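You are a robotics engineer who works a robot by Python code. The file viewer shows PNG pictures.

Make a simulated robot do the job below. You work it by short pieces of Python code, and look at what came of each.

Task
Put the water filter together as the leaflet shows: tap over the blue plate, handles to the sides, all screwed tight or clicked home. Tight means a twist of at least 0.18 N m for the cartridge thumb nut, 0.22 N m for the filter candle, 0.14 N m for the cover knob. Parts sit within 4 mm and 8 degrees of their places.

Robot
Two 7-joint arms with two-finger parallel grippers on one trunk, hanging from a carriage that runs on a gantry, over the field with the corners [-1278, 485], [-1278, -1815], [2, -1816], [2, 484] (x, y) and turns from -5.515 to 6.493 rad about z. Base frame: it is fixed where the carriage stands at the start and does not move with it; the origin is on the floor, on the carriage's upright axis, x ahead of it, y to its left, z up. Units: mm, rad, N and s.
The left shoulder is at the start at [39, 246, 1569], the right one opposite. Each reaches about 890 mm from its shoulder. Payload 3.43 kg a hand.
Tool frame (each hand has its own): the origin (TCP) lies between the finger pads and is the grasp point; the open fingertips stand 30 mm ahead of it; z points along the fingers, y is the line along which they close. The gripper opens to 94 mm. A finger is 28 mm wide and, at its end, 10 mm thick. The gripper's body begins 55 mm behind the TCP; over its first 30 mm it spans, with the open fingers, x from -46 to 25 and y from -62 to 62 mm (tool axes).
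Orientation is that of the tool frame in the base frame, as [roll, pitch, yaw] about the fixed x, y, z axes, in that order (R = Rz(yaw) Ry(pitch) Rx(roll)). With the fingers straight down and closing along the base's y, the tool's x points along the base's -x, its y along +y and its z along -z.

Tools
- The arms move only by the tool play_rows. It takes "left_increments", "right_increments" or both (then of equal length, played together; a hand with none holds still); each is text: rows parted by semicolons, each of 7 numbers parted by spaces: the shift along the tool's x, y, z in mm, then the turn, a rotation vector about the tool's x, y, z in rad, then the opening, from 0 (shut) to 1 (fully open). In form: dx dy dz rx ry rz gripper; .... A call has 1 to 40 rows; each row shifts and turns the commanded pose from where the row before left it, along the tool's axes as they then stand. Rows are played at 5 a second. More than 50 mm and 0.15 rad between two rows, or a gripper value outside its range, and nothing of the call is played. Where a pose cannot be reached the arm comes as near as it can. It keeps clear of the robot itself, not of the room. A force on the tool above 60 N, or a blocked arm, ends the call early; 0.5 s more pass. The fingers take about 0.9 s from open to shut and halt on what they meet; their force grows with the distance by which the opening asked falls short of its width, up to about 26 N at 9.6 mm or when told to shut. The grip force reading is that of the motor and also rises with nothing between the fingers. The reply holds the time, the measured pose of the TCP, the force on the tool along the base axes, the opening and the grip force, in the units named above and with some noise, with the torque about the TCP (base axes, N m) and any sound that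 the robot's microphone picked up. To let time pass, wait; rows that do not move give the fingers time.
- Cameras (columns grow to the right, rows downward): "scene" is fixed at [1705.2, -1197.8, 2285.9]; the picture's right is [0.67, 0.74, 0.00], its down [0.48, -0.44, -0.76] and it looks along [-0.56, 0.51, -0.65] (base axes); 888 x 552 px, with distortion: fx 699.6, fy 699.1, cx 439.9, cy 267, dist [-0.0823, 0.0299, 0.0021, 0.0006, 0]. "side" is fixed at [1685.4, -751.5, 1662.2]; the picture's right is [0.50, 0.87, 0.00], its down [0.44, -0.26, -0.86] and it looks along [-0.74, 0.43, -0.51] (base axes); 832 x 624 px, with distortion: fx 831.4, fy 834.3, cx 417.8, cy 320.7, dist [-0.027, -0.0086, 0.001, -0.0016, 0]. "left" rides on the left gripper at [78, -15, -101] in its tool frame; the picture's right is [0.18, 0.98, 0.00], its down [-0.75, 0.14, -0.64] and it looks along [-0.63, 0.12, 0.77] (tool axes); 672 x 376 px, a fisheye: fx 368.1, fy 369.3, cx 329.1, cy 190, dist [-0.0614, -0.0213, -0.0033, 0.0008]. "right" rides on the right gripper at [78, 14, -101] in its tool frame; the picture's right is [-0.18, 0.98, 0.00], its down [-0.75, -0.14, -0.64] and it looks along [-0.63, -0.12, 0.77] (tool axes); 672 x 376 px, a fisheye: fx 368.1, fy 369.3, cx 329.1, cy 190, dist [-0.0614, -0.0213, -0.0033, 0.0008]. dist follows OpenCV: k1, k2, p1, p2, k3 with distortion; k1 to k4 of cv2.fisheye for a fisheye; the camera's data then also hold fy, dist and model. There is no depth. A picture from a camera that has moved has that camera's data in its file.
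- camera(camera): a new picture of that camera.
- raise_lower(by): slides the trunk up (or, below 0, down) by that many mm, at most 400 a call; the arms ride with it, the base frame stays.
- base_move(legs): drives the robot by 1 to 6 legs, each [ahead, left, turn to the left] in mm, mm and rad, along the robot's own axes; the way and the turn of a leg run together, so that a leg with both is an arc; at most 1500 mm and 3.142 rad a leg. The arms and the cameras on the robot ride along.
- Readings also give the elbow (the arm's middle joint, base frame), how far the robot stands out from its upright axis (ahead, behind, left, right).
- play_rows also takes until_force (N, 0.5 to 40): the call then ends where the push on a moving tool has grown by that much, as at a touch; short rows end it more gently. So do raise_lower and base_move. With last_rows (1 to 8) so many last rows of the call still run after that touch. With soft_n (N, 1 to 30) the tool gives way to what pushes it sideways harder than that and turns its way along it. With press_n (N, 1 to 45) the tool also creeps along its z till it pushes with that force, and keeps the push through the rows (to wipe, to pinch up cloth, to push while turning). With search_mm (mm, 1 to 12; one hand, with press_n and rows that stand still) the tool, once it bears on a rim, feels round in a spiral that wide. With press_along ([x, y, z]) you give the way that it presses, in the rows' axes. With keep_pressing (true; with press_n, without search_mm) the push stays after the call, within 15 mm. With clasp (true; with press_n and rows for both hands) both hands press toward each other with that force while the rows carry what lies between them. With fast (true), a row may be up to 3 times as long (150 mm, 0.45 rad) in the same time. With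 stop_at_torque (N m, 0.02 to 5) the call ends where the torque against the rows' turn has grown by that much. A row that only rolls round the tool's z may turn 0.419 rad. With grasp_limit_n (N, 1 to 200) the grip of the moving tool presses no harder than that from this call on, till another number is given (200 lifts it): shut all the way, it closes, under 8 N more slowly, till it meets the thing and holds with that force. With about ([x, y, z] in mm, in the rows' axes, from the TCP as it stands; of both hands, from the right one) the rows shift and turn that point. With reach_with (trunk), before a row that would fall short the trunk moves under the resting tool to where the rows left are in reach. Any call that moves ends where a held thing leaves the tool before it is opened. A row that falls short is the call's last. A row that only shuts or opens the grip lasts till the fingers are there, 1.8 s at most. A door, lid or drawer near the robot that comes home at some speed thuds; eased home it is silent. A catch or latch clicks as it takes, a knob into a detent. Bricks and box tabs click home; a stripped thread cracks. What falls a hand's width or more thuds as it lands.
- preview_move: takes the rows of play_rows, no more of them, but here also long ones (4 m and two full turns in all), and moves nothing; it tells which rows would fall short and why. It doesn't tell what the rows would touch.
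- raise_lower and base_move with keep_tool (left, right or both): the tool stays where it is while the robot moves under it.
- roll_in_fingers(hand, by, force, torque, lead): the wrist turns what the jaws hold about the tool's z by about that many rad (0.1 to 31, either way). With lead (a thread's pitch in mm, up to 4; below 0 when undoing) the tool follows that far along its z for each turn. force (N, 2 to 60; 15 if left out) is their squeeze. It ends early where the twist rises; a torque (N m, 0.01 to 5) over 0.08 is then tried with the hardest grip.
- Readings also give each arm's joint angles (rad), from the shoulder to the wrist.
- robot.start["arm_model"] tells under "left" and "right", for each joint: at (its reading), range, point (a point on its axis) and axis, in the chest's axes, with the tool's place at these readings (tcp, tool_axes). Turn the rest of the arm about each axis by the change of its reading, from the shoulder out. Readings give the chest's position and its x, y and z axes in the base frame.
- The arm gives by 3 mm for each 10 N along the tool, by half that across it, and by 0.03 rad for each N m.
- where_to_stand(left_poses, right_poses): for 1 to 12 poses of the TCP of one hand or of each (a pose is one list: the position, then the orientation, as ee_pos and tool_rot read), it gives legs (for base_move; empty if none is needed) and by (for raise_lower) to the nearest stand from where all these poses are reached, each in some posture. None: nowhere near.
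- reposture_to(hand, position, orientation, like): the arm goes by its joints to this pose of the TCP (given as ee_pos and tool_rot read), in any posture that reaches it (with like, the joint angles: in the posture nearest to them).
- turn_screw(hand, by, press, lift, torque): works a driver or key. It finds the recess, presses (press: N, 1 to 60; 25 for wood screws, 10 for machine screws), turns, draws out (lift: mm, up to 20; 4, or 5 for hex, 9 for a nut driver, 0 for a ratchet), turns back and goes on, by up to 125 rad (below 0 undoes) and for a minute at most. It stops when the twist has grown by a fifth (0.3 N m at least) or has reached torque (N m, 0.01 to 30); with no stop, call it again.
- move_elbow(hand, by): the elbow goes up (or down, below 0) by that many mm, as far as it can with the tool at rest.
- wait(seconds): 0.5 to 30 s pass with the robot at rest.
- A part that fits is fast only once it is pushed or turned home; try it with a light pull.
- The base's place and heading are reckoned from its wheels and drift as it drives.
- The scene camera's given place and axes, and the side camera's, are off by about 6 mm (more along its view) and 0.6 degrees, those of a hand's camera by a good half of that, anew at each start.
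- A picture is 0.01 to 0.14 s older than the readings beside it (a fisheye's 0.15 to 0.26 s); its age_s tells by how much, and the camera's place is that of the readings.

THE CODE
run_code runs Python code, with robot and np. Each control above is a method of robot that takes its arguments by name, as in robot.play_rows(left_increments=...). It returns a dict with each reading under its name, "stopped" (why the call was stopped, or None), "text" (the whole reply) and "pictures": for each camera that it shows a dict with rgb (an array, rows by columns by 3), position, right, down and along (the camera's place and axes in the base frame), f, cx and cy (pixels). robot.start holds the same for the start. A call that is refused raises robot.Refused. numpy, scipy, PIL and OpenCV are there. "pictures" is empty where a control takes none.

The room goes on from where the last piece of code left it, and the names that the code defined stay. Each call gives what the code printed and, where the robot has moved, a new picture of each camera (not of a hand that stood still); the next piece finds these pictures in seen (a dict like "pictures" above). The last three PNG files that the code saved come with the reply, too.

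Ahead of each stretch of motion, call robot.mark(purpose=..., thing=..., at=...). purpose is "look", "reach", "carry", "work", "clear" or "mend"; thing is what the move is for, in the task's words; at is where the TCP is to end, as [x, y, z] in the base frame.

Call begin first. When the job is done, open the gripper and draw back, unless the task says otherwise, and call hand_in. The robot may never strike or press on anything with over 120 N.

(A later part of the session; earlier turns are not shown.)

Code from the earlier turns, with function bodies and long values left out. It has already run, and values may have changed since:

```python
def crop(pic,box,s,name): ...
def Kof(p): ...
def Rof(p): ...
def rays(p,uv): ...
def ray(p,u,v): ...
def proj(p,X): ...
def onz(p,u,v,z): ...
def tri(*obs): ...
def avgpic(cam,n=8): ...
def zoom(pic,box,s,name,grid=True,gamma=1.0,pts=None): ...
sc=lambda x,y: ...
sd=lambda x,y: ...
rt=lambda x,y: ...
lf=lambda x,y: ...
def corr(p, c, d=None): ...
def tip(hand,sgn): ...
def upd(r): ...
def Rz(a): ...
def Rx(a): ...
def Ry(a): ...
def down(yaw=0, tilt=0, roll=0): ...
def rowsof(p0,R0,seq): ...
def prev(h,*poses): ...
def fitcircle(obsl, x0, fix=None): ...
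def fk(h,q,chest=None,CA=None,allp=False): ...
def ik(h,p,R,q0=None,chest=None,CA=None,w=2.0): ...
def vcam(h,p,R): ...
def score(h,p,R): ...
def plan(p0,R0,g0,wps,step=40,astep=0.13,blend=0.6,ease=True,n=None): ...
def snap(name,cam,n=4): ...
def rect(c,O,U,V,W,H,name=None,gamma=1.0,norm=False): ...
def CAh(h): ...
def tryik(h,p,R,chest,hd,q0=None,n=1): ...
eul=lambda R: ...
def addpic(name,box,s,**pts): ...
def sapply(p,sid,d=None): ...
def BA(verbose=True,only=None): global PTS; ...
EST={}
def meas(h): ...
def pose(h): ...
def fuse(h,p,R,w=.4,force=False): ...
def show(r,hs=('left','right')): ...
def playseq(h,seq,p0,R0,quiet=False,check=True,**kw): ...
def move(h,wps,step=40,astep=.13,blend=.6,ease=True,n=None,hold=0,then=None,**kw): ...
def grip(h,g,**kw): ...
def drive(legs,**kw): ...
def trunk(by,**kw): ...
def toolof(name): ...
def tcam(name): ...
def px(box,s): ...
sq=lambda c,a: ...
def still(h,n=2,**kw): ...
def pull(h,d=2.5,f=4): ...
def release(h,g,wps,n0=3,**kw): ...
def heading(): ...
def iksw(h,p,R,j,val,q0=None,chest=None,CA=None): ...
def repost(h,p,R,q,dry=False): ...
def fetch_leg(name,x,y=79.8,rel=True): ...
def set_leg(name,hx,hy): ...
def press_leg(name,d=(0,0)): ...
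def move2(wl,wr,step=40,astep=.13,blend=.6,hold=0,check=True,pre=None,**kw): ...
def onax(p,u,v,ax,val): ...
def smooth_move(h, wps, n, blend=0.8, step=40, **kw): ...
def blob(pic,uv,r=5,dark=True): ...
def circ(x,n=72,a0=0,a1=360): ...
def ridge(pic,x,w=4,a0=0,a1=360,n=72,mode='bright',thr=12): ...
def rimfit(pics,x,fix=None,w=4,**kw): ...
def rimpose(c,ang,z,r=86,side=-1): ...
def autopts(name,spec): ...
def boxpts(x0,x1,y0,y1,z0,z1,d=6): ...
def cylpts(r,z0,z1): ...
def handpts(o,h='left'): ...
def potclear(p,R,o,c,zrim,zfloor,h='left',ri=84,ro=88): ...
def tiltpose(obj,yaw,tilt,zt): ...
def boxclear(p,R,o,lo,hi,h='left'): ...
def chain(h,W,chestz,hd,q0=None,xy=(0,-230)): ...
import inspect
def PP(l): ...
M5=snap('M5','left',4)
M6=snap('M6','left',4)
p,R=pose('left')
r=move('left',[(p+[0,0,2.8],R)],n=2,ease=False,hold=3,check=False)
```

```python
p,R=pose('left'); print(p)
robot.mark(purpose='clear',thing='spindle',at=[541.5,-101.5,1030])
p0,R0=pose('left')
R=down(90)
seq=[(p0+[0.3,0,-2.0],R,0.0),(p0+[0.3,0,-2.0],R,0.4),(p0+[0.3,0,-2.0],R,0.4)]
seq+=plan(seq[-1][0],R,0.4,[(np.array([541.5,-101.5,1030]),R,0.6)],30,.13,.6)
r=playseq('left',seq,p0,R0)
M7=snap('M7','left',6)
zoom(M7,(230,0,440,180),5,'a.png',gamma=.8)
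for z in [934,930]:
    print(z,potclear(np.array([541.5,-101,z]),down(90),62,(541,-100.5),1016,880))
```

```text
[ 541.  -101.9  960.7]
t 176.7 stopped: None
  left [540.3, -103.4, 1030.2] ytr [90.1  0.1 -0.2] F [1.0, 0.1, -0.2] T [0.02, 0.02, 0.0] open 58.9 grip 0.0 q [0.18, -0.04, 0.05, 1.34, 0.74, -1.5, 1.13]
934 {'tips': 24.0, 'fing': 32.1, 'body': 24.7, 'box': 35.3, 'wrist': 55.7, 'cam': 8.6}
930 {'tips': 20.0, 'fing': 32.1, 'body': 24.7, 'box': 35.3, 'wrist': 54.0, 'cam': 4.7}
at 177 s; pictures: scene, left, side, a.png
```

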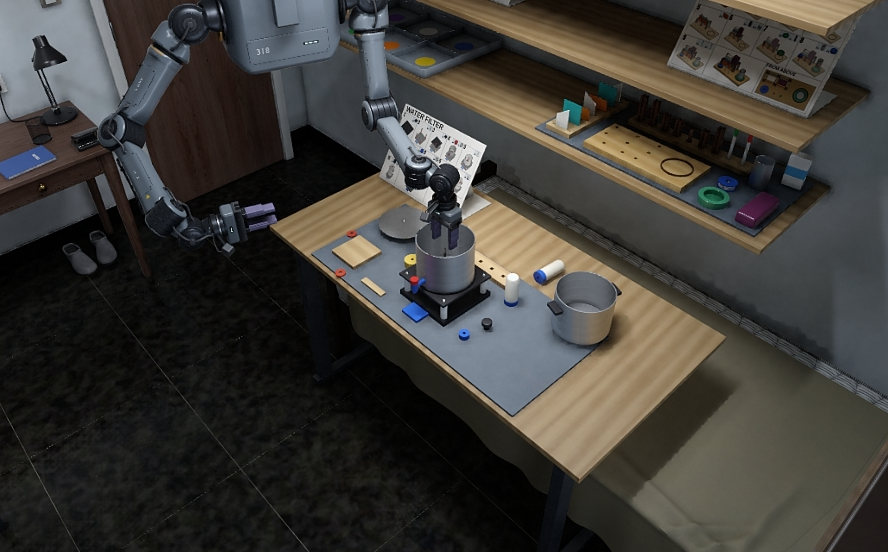

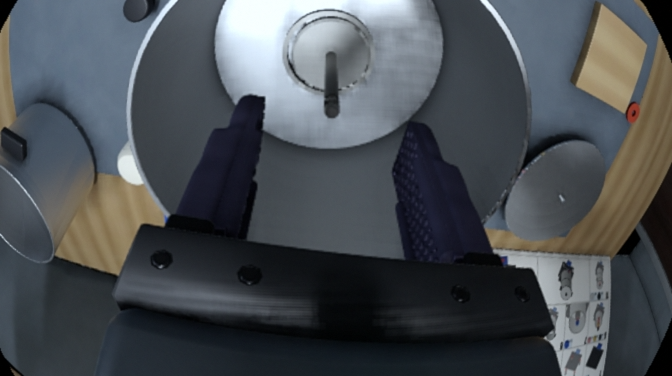

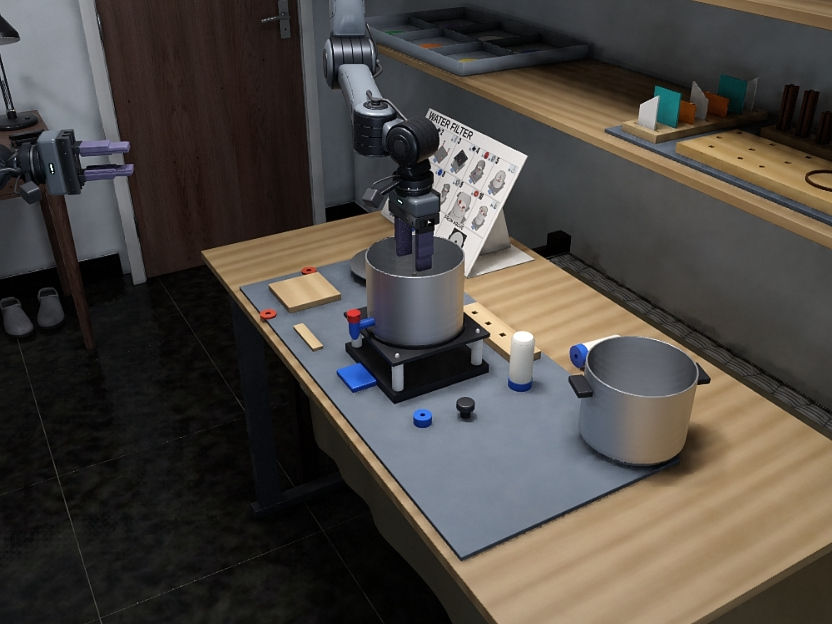

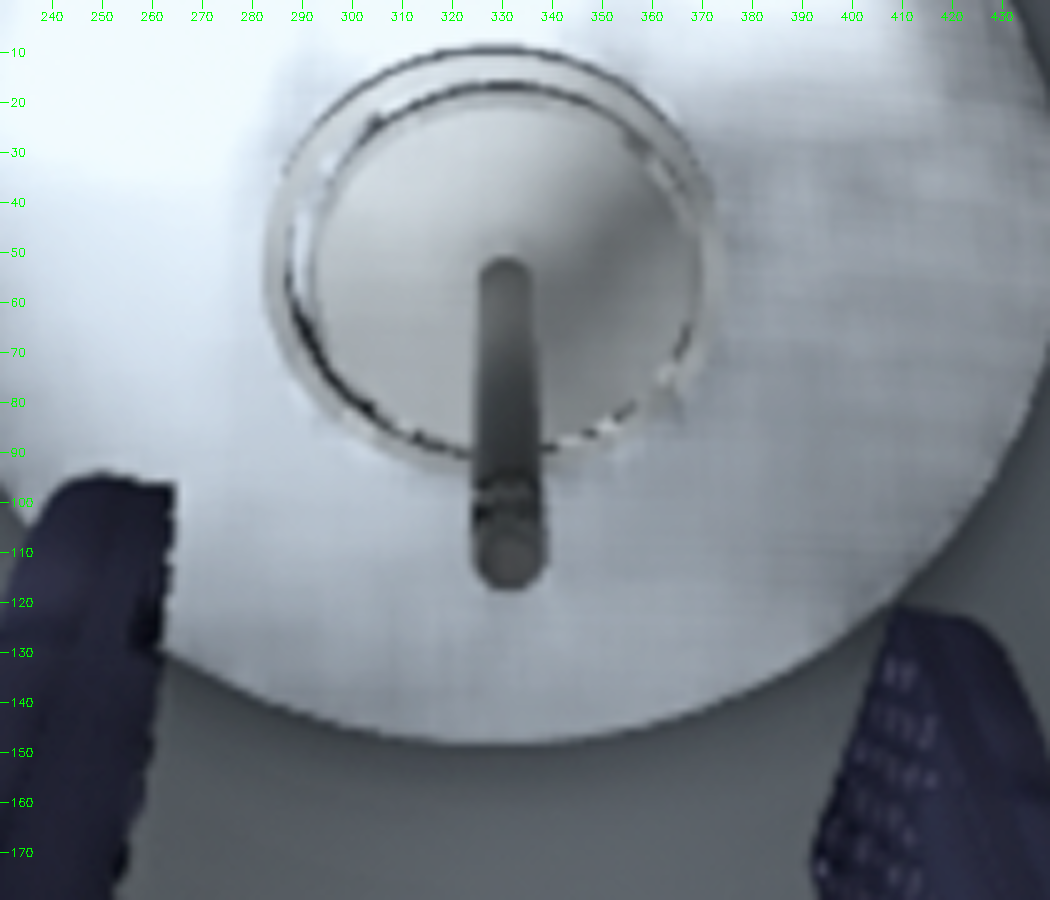

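```python
P=px((230,0,440,180),5)
foot=PP([(313,280),(325,200),(365,137),(430,101),(505,90),(575,103),(640,145),(685,205),(702,280),(690,345),(650,400),(590,438),(430,436),(370,400),(330,345)])
ring=PP([(265,265),(285,175),(340,100),(420,55),(495,46),(580,58),(650,100),(700,170),(724,260),(710,345),(430,467),(340,420),(285,350)])
for z in (886,888,890):
    print(z,fitcircle([(M7,foot)],[541,-100,889,28],fix={2:z}), onz(M7,P(505,280),z))
print(fitcircle([(M7,ring)],[541,-100,885,32],fix={2:886}))
for z in (972,975,978,981): print(z,onz(M7,P(510,556),z), np.linalg.norm(onz(M7,P(472,556),z)-onz(M7,P(548,556),z)))
print(toolof('M7'))
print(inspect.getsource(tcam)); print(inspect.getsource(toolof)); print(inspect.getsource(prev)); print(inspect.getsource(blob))
```

```text
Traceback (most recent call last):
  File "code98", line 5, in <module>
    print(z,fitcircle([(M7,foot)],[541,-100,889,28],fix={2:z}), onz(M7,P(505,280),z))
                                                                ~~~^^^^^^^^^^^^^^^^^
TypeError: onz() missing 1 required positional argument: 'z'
at 177 s; pictures: none, as the robot has not moved
```

```python
for z in (886,888,890):
    print(z,fitcircle([(M7,foot)],[541,-100,889,28],fix={2:z}), onz(M7,*P(505,280),z))
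print(fitcircle([(M7,ring)],[541,-100,885,32],fix={2:886}))
for z in (972,975,978,981): print(z,onz(M7,*P(510,556),z), np.linalg.norm(onz(M7,*P(472,556),z)-onz(M7,*P(548,556),z)))
print(toolof('M7'))
```

```text
886 (array([ 540.2, -100.2,  886. ,   28. ]), np.float64(0.47852654444186776)) [540.3 -99.6 886. ]
888 (array([ 540.3, -100.9,  888. ,   27.8]), np.float64(0.47469656106059577)) [ 540.4 -100.2  888. ]
890 (array([ 540.5, -101.6,  890. ,   27.6]), np.float64(0.470866577679325)) [ 540.6 -100.9  890. ]
(array([ 542.2, -101.5,  886. ,   33. ]), np.float64(0.3998060303974177))
972 [540.  -99.3 972. ] 7.594229809692978
975 [ 540.3 -100.8  975. ] 7.455212979507153
978 [ 540.6 -102.4  978. ] 7.316196149321329
981 [ 540.9 -103.9  981. ] 7.177179319135391
(array([ 540.2, -102.8, 1030.4]), array([[-0., -1.,  0.],
       [-1.,  0., -0.],
       [ 0., -0., -1.]]))
at 177 s; pictures: none, as the robot has not moved
```

```python
ROD=np.array([540.4,-100.8,976])
R=down(90)
robot.mark(purpose='reach',thing='pink disc',at=[362.4,0,831])
prev('left',([541.5,-101.5,1075],R),([362.4,0,1060],R),([362.4,0,880],R),([362.4,0,831],R))
r=move('left',[(np.array([540,-101,1085]),R,.7),(np.array([375,-8,1075]),R,.72),(np.array([363,0,872]),R,.72)])
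N1=snap('N1','left',4)
zoom(N1,(230,20,440,200),5,'a.png',gamma=.9,pts=proj(N1,circ([362.4,0.1,812.7,26],60)))
```

```text
every row is in reach
t 180.9 stopped: None
  left [362.9, -0.7, 871.5] ytr [90.  -0.1  0.4] F [-0.9, -0.1, 0.1] T [0.01, -0.01, -0.01] open 81.6 grip 0.2 q [-0.22, -0.14, 0.41, 1.33, 0.07, -1.07, 1.42]
at 181 s; pictures: scene, left, side, a.png
```

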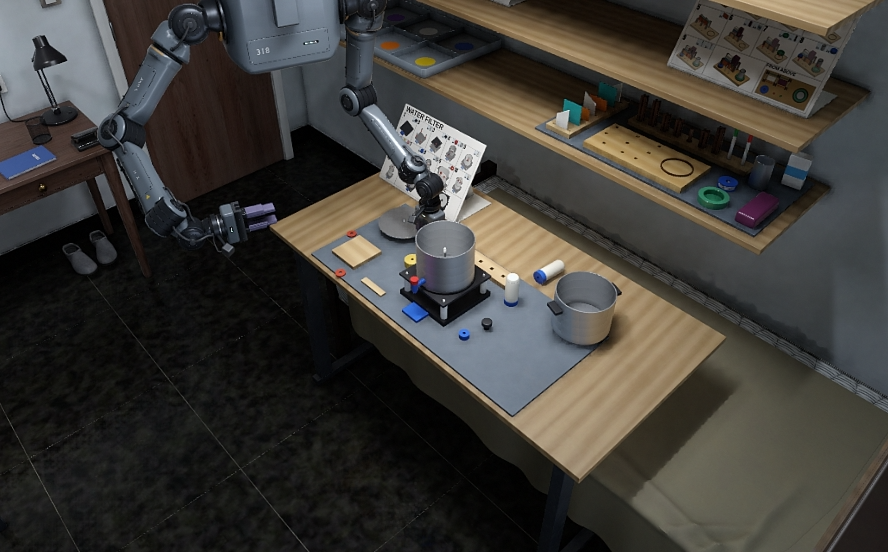

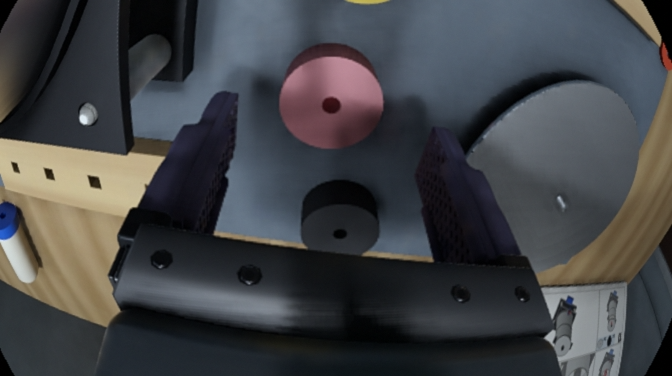

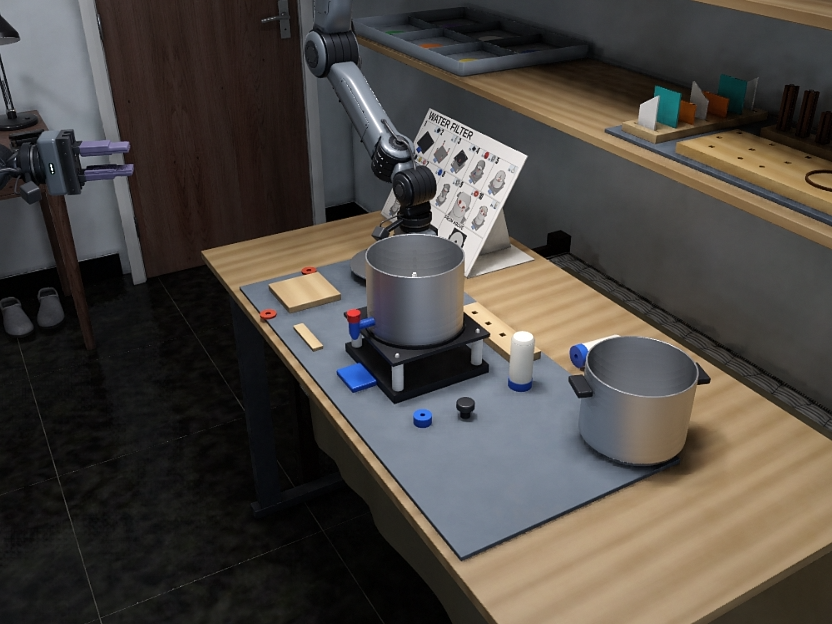

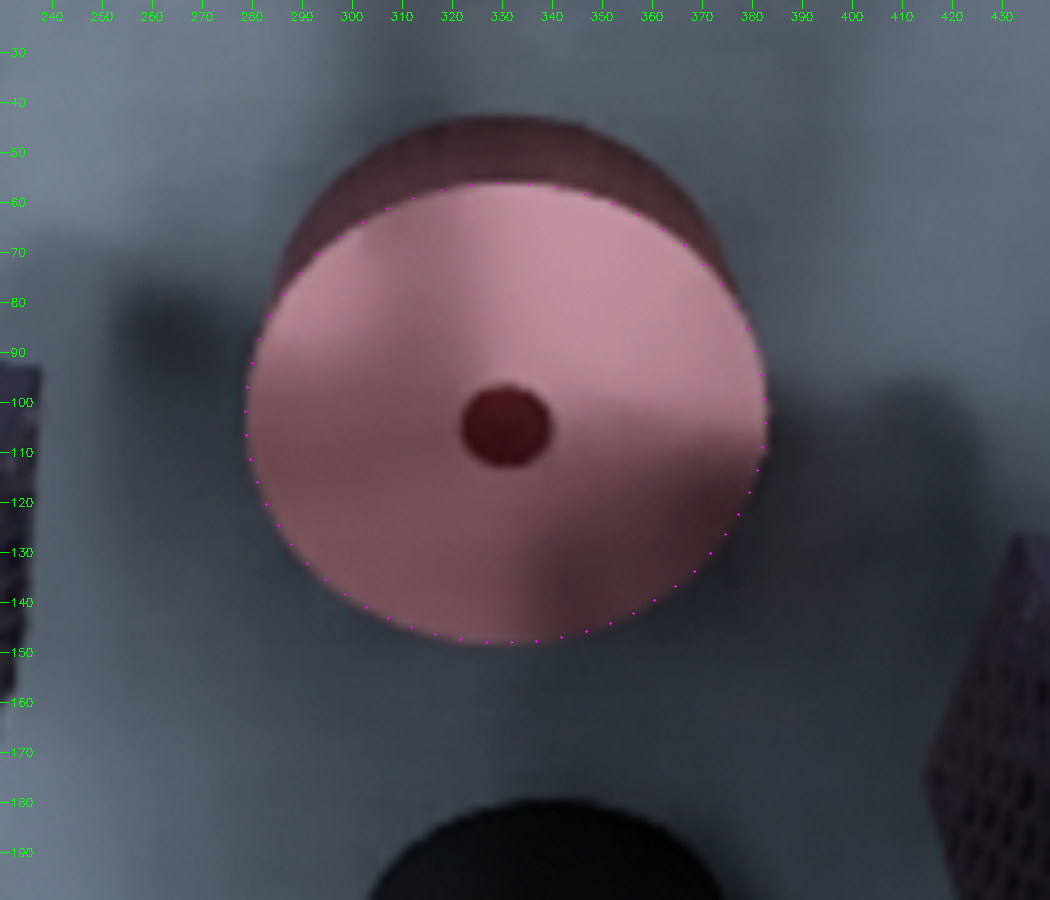

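```python
r=move('left',[(np.array([363.4,0.1,830]),R,.72)],step=20,then=0.0)
N2=snap('N2','left',4)
zoom(N2,(230,50,440,230),5,'a.png',gamma=.9)
print(toolof('N2')[0],pose('left')[0])
```

```text
t 183.5 stopped: None
  left [363.4, 0.0, 829.9] ytr [89.9 -0.  -0.3] F [0.6, -0.4, -0.4] T [0.03, -0.02, -0.02] open 48.7 grip 26.1 q [-0.15, -0.1, 0.42, 1.11, 0.04, -0.93, 1.45]
[362.1   0.6 829.2] [363.4   0.1 830. ]
at 184 s; pictures: scene, left, side, a.png
```

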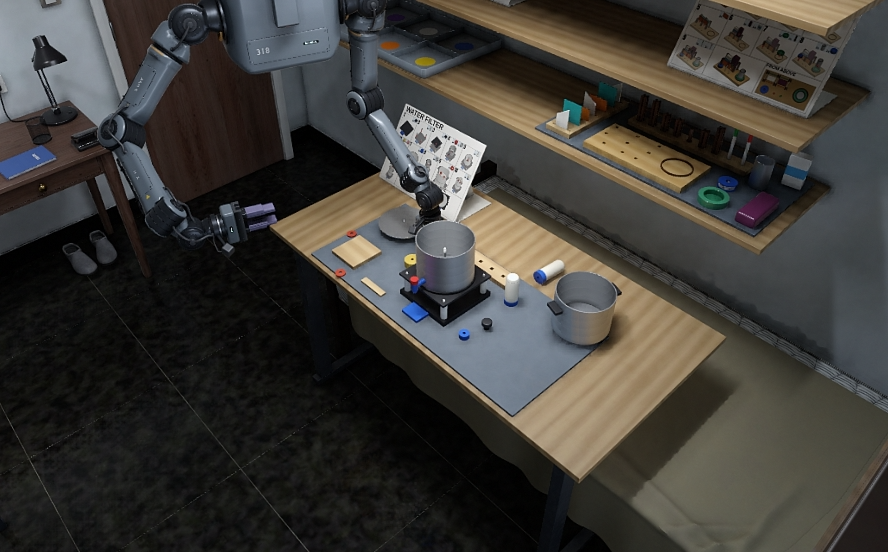

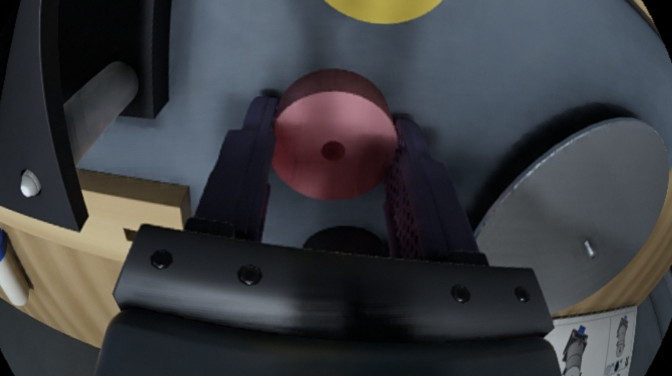

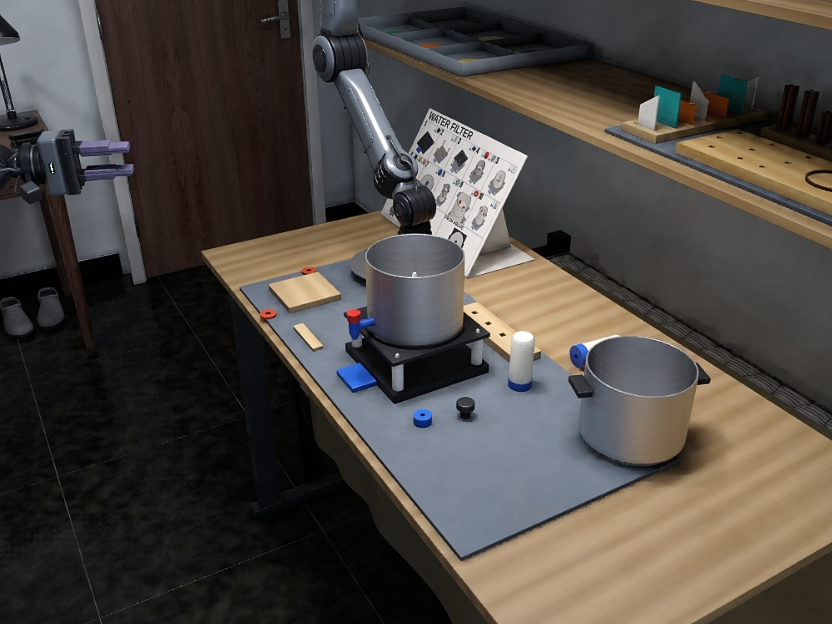

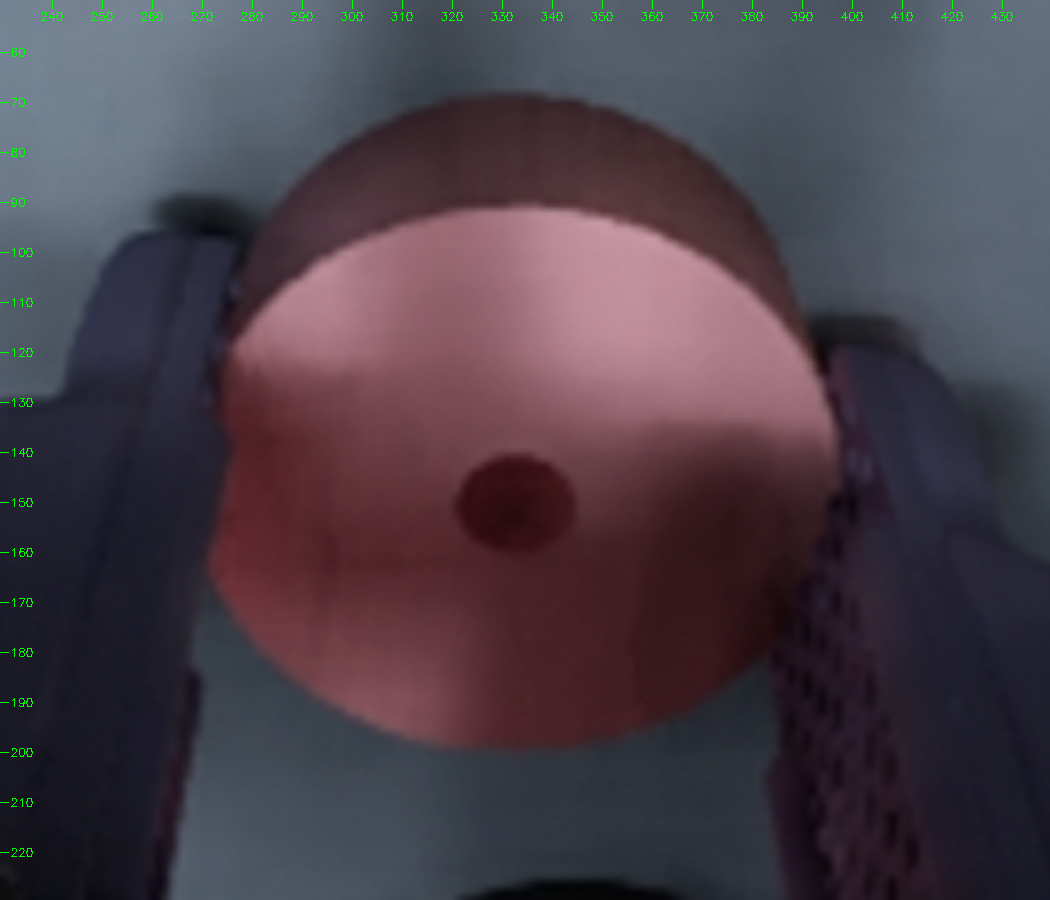

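```python
P=px((230,50,440,230),5)
T=tcam('N2')
print(onz(T,*P(516,503),17.3))
top=PP([(235,347),(300,275),(400,222),(520,205),(640,228),(750,295),(815,380),(838,470),(765,655),(690,712),(600,742),(520,750),(420,740),(320,700),(250,638),(212,575)])
print(fitcircle([(T,top)],[0,0,17,26],fix={2:17.3}))
bot=PP([(262,240),(320,170),(410,115),(520,93),(630,112),(720,175),(780,260)])
print(fitcircle([(T,bot)],[0,0,43,26],fix={3:26.2}))
# rod in tool frame of M7
T7=tcam('M7'); P7=px((230,0,440,180),5)
print('rod in tool',onz(T7,*P7(510,556),1030.2-976), 'foot',onz(T7,*P7(505,280),1030.2-888))
```

```text
[ 0.1 -0.2 17.3]
(array([-0.1, -0.2, 17.3, 26.2]), np.float64(0.17605867374970752))
(array([-2.2,  0.7, 46.9, 26.2]), np.float64(0.16816002309312167))
rod in tool [-1.4 -0.1 54.2] foot [ -2.5   0.1 142.2]
at 184 s; pictures: none, as the robot has not moved
```

```python
robot.mark(purpose='carry',thing='pink disc',at=[540.2,-101.2,934])
r=move('left',[(np.array([368,-3,1090]),R),(np.array([540.2,-101.2,1090]),R),(np.array([540.2,-101.2,1030]),R)],blend=.5)
N3=snap('N3','left',6)
print(toolof('N3')[0])
ov=((N3['rgb'].astype(float)+M7['rgb'])/2).astype(np.uint8)
zoom(ov,(110,0,560,230),2.6,'a.png',gamma=.8)
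zoom(N3,(230,0,440,180),5,'b.png',gamma=.8)
```

```text
t 187.6 stopped: None
  left [538.9, -98.8, 1028.6] ytr [90.  -0.1  0.1] F [-0.4, 0.1, -0.3] T [0.01, 0.02, -0.01] open 48.7 grip 25.2 q [0.12, 0.0, 0.11, 1.41, 0.16, -1.53, 1.64]
[ 537.5  -99.1 1029.2]
at 188 s; pictures: scene, left, side, a.png, b.png
```

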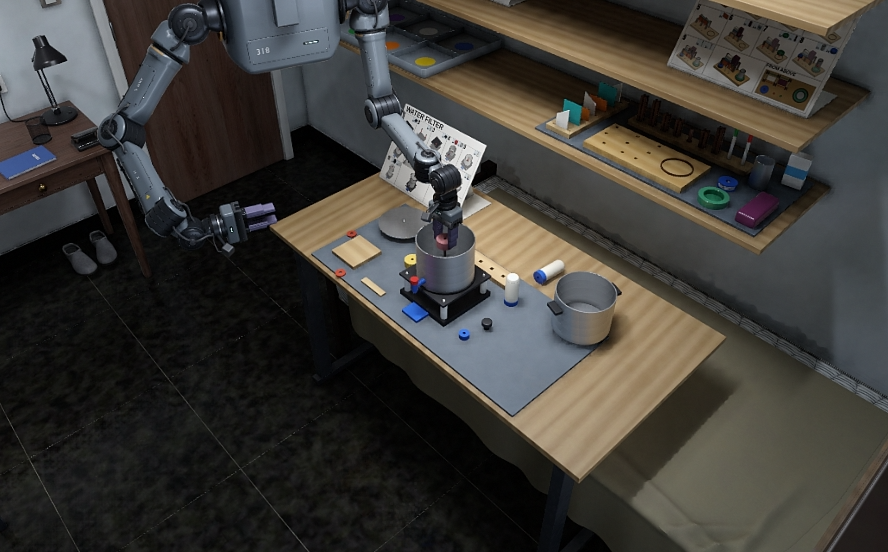

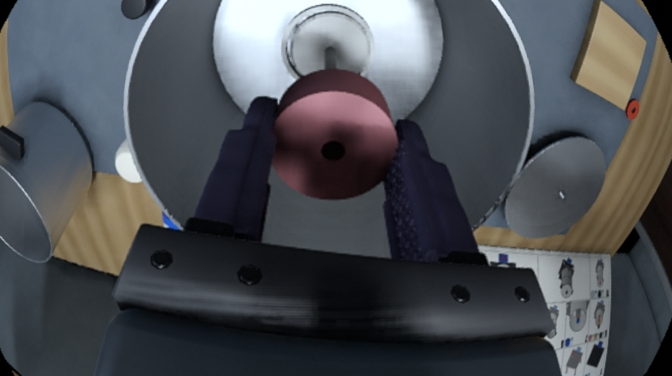

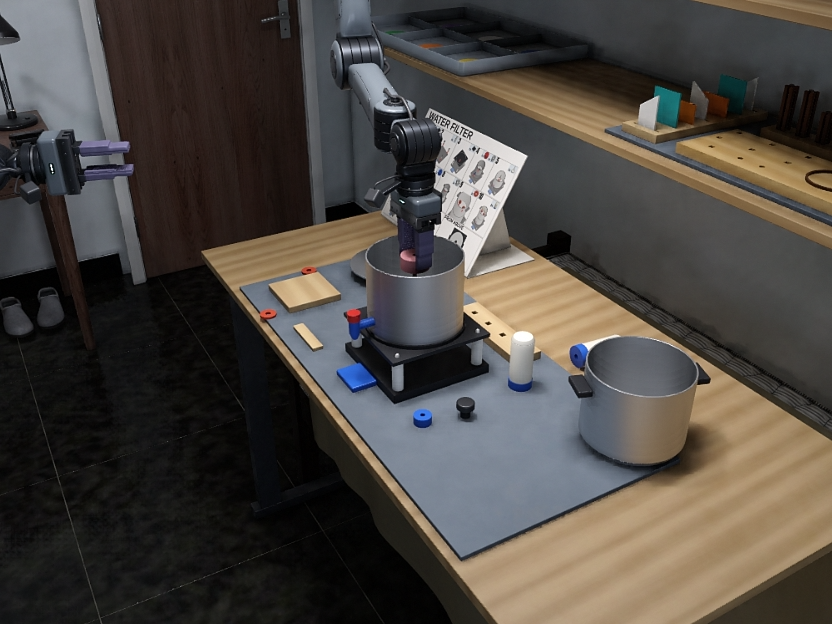

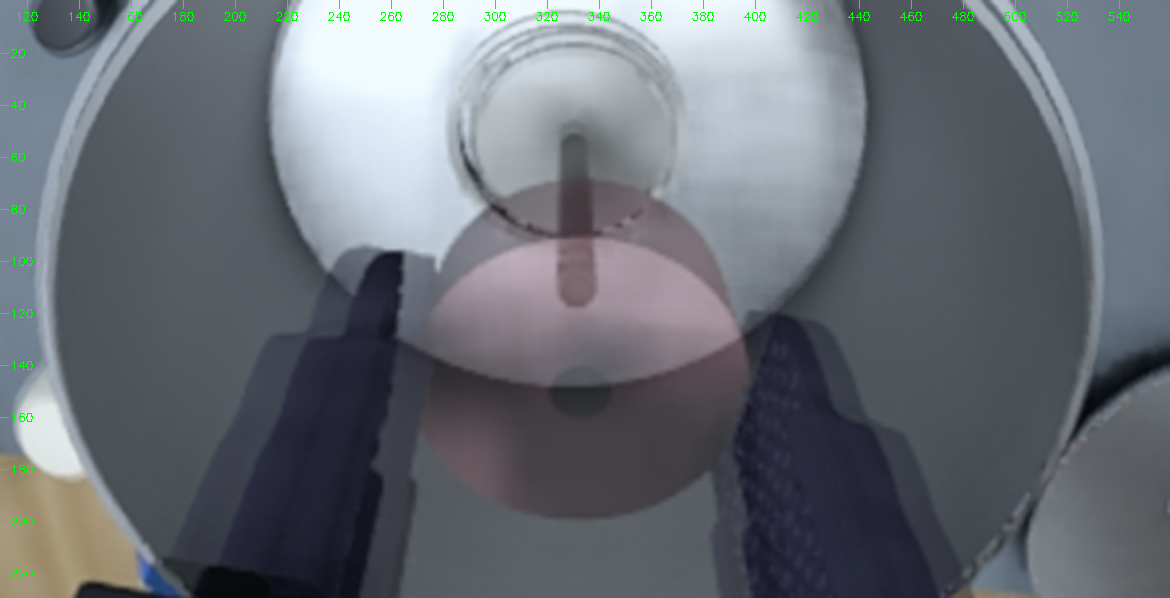

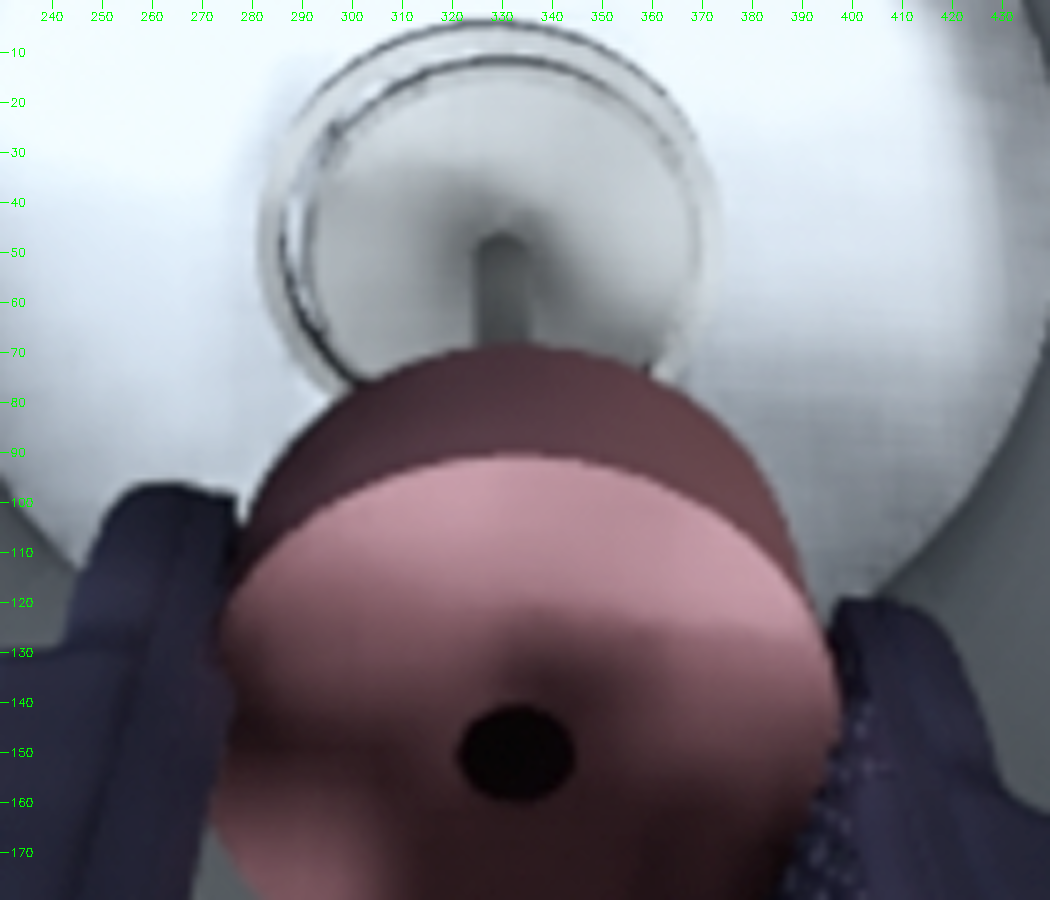

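```python
T=tcam('N3'); P=px((230,0,440,180),5)
print('foot now',onz(T,*P(501,255),1029-888))
print('foot M7',onz(T7,*P7(505,280),1030.2-888))
# rim fit in tool frames
for nm,zt in (('M7',1030.2),('N3',1029)):
    t=tcam(nm); print(nm); rimfit([t],[-2,0,zt-1016,86],fix={3:86},w=6,mode='bright')
```

```text
foot now [  1.5  -1.2 141. ]
foot M7 [ -2.5   0.1 142.2]
M7
rim [-1.4 -1.7 14.4 86. ] n [19] med 0.18
N3
rim [ 2.4 -2.4 13.4 86. ] n [25] med 0.24
at 188 s; pictures: none, as the robot has not moved
```

```python
p,_=pose('left'); print(p)
q=p+[0.9,-2.2,0]
r=move('left',[(np.array([q[0],q[1],1024]),R),(np.array([q[0],q[1],1004]),R)],step=3,ease=False,until_force=3,blend=.2)
N4=snap('N4','left',3); zoom(N4,(230,0,440,180),5,'b.png',gamma=.8)
```

```text
[ 538.9  -98.8 1028.6]
t 189.7 stopped: None
  left [539.8, -101.9, 1004.8] ytr [90.  -0.1  0.1] F [-0.1, 1.3, -0.6] T [-0.01, -0.02, -0.03] open 48.7 grip 26.5 q [0.14, -0.0, 0.12, 1.32, 0.16, -1.46, 1.64]
at 190 s; pictures: scene, left, side, b.png
```

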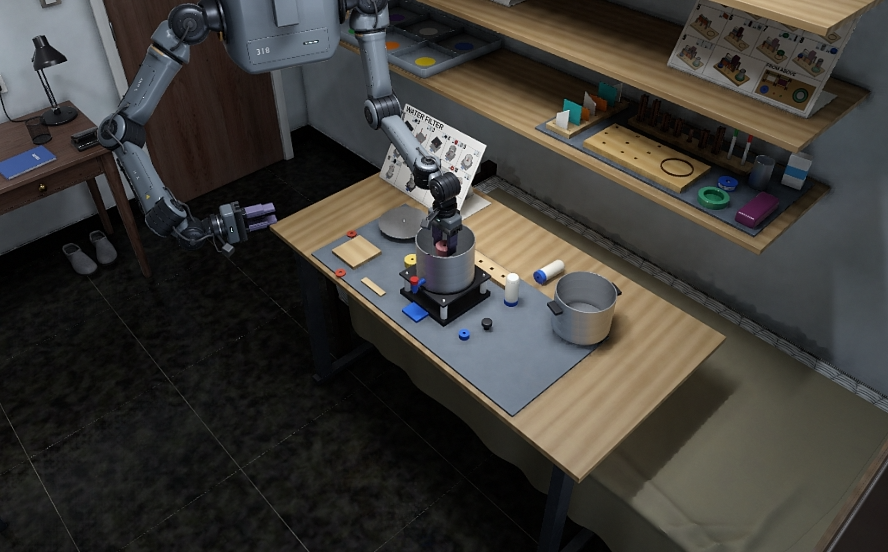

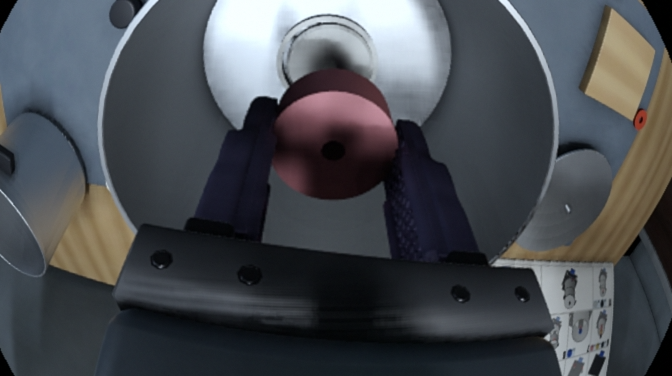

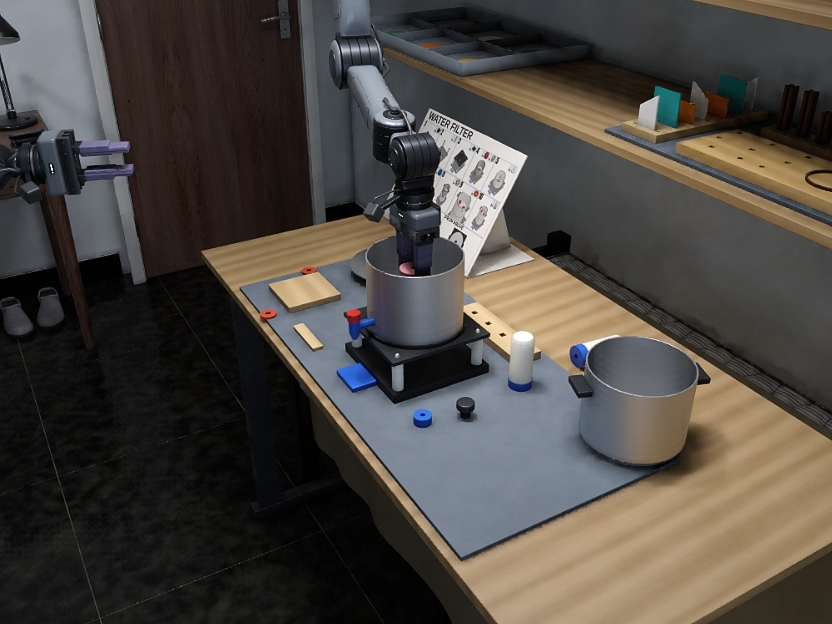

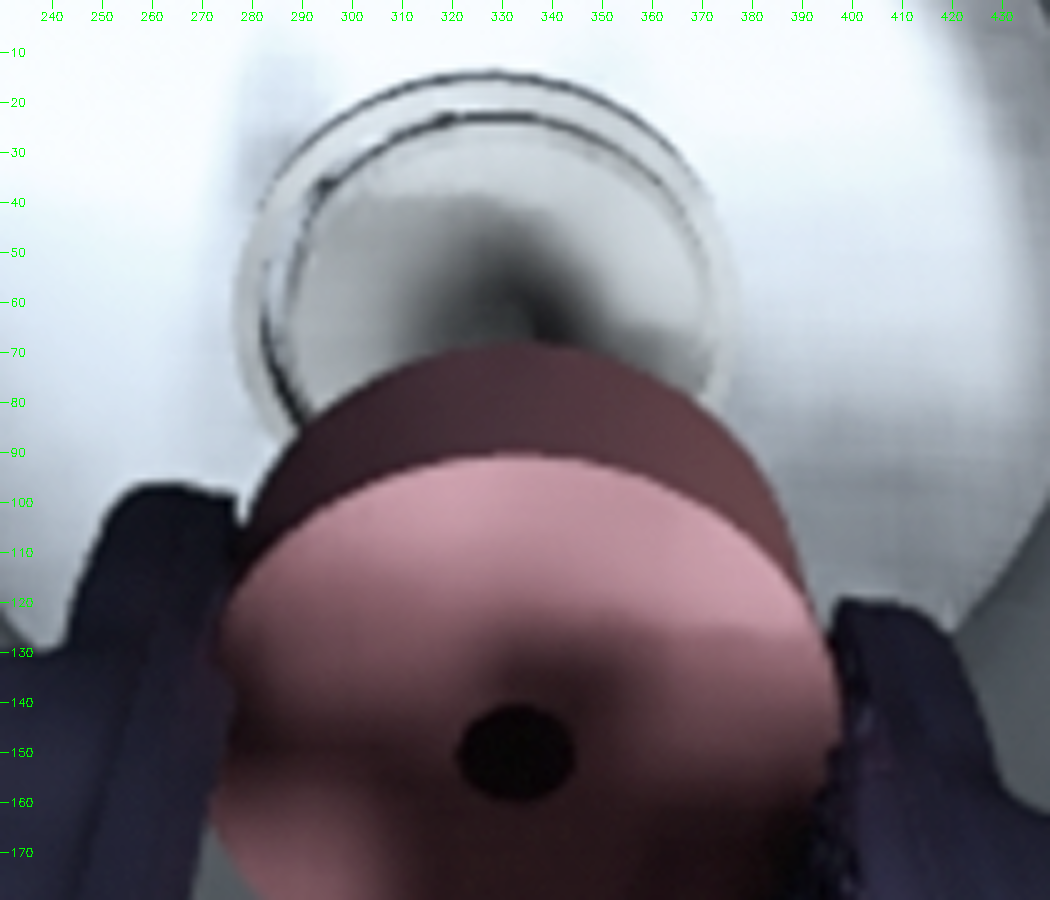

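```python
p,_=pose('left')
r=move('left',[(np.array([p[0]+1.0,p[1],942]),R)],step=14,until_force=6)
if not r['stopped']:
    r=move('left',[(np.array([p[0]+1.0,p[1],929]),R)],step=2.5,ease=False,until_force=3)
N5=snap('N5','left',3); zoom(N5,(230,30,440,210),5,'b.png',gamma=.8)
```

```text
t 190.7 stopped: stopped in row 2 (left hand): the force on the tool changed by as much as was asked; the commanded pose now lies on the row's line, as far along as the tool got
  left [539.7, -102.3, 1004.1] ytr [90. -0. -0.] F [0.1, 0.6, 0.6] T [0.06, -0.01, 0.0] open 48.7 grip 25.3 q [0.14, -0.0, 0.12, 1.32, 0.16, -1.45, 1.64]
at 191 s; pictures: scene, side, b.png
```

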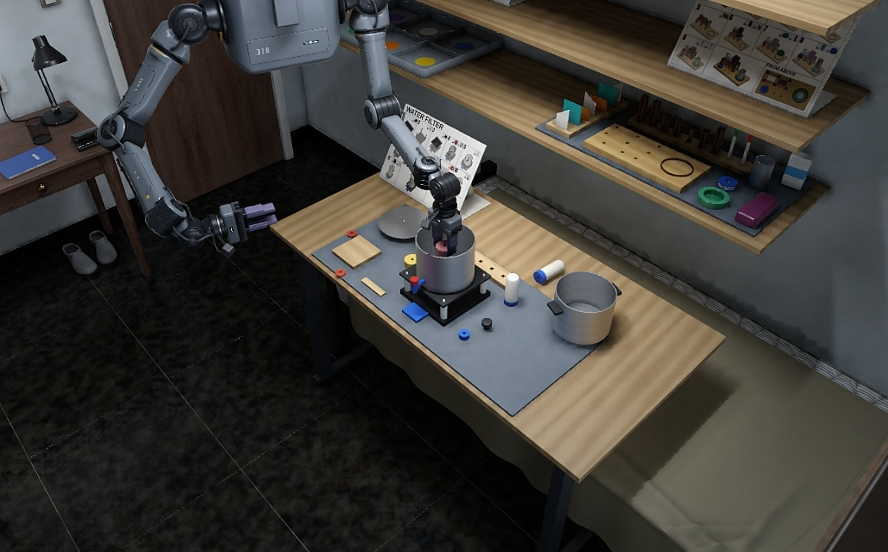

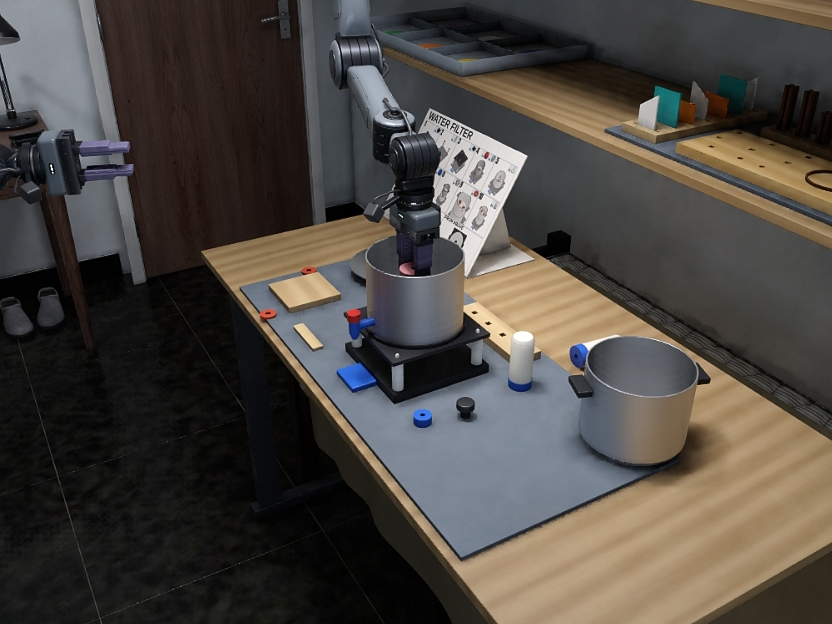

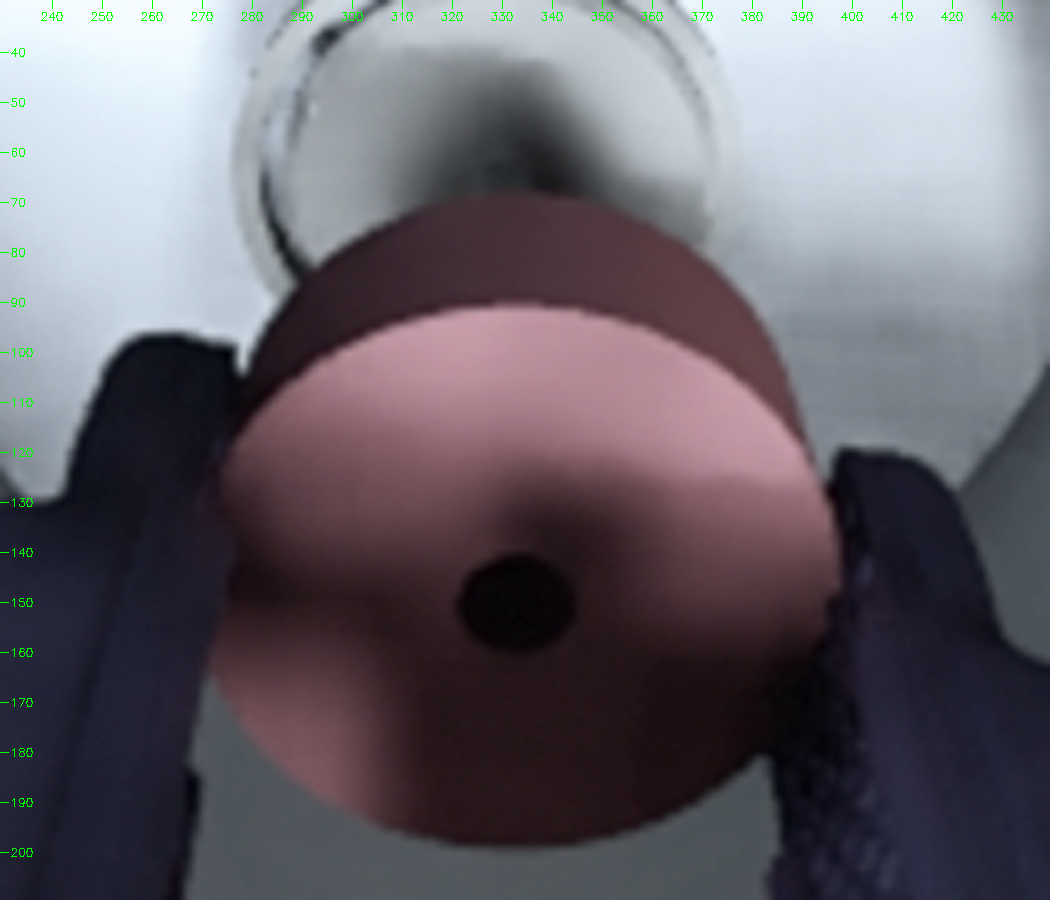

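```python
p,_=pose('left'); print(p)
r=move('left',[(p+[0.7,1.0,0.5],R),(p+[0.7,1.0,-12],R)],step=2.0,ease=False,until_force=5,blend=.1)
```

```text
[ 539.7 -102.3 1004.1]
t 192.4 stopped: None
  left [540.5, -101.8, 990.6] ytr [90.  -0.1  0.1] F [-0.5, -0.5, -0.7] T [0.01, -0.01, -0.01] open 48.7 grip 25.7 q [0.15, -0.01, 0.13, 1.27, 0.16, -1.42, 1.63]
at 192 s; pictures: scene, left, side
```

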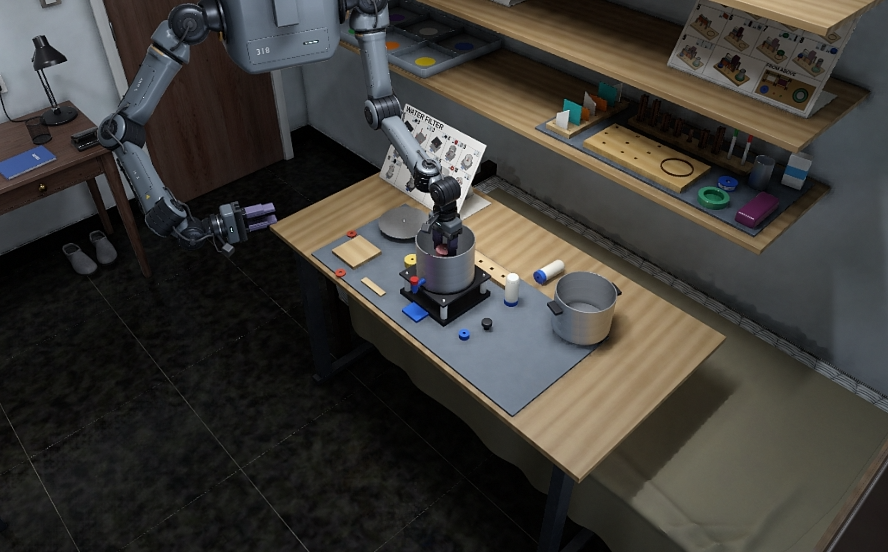

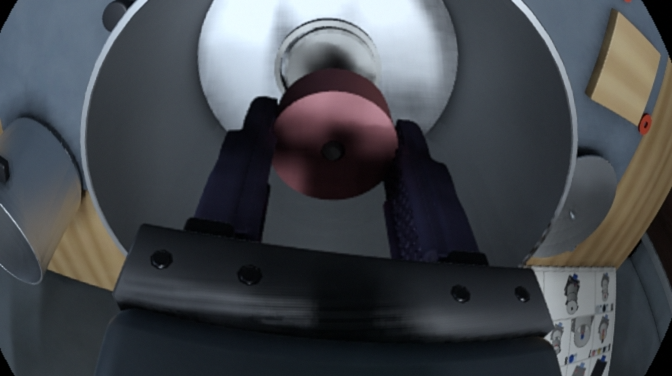

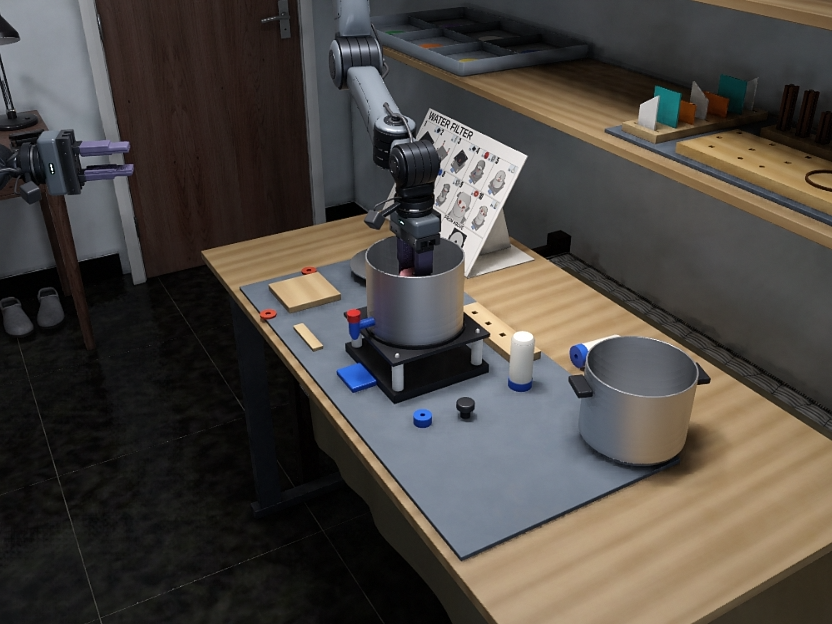

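```python
p,_=pose('left'); print(p)
r=move('left',[(np.array([p[0]+0.5,p[1],940]),R)],step=14,until_force=6)
if not r['stopped']:
    p,_=pose('left')
    r=move('left',[(np.array([p[0],p[1],929]),R)],step=2.5,ease=False,until_force=3)
N5=snap('N5','left',3); zoom(N5,(230,30,440,260),4,'b.png',gamma=.8)
```

```text
[ 540.4 -101.5  991.5]
t 195.0 stopped: None
  left [541.2, -101.6, 940.8] ytr [90.  -0.1  0.1] F [-0.3, 0.5, -0.7] T [0.03, 0.0, 0.04] open 48.7 grip 26.0 q [0.21, -0.01, 0.16, 1.05, 0.14, -1.25, 1.62]
t 196.7 stopped: stopped in row 5 (left hand): the force on the tool changed by as much as was asked; the commanded pose now lies on the row's line, as far along as the tool got
  left [541.9, -101.4, 931.2] ytr [90.  -0.1  0.1] F [0.7, 0.3, 0.9] T [-0.02, -0.02, 0.0] open 48.7 grip 25.9 q [0.22, -0.01, 0.16, 1.0, 0.14, -1.22, 1.62]
at 197 s; pictures: scene, left, side, b.png
```

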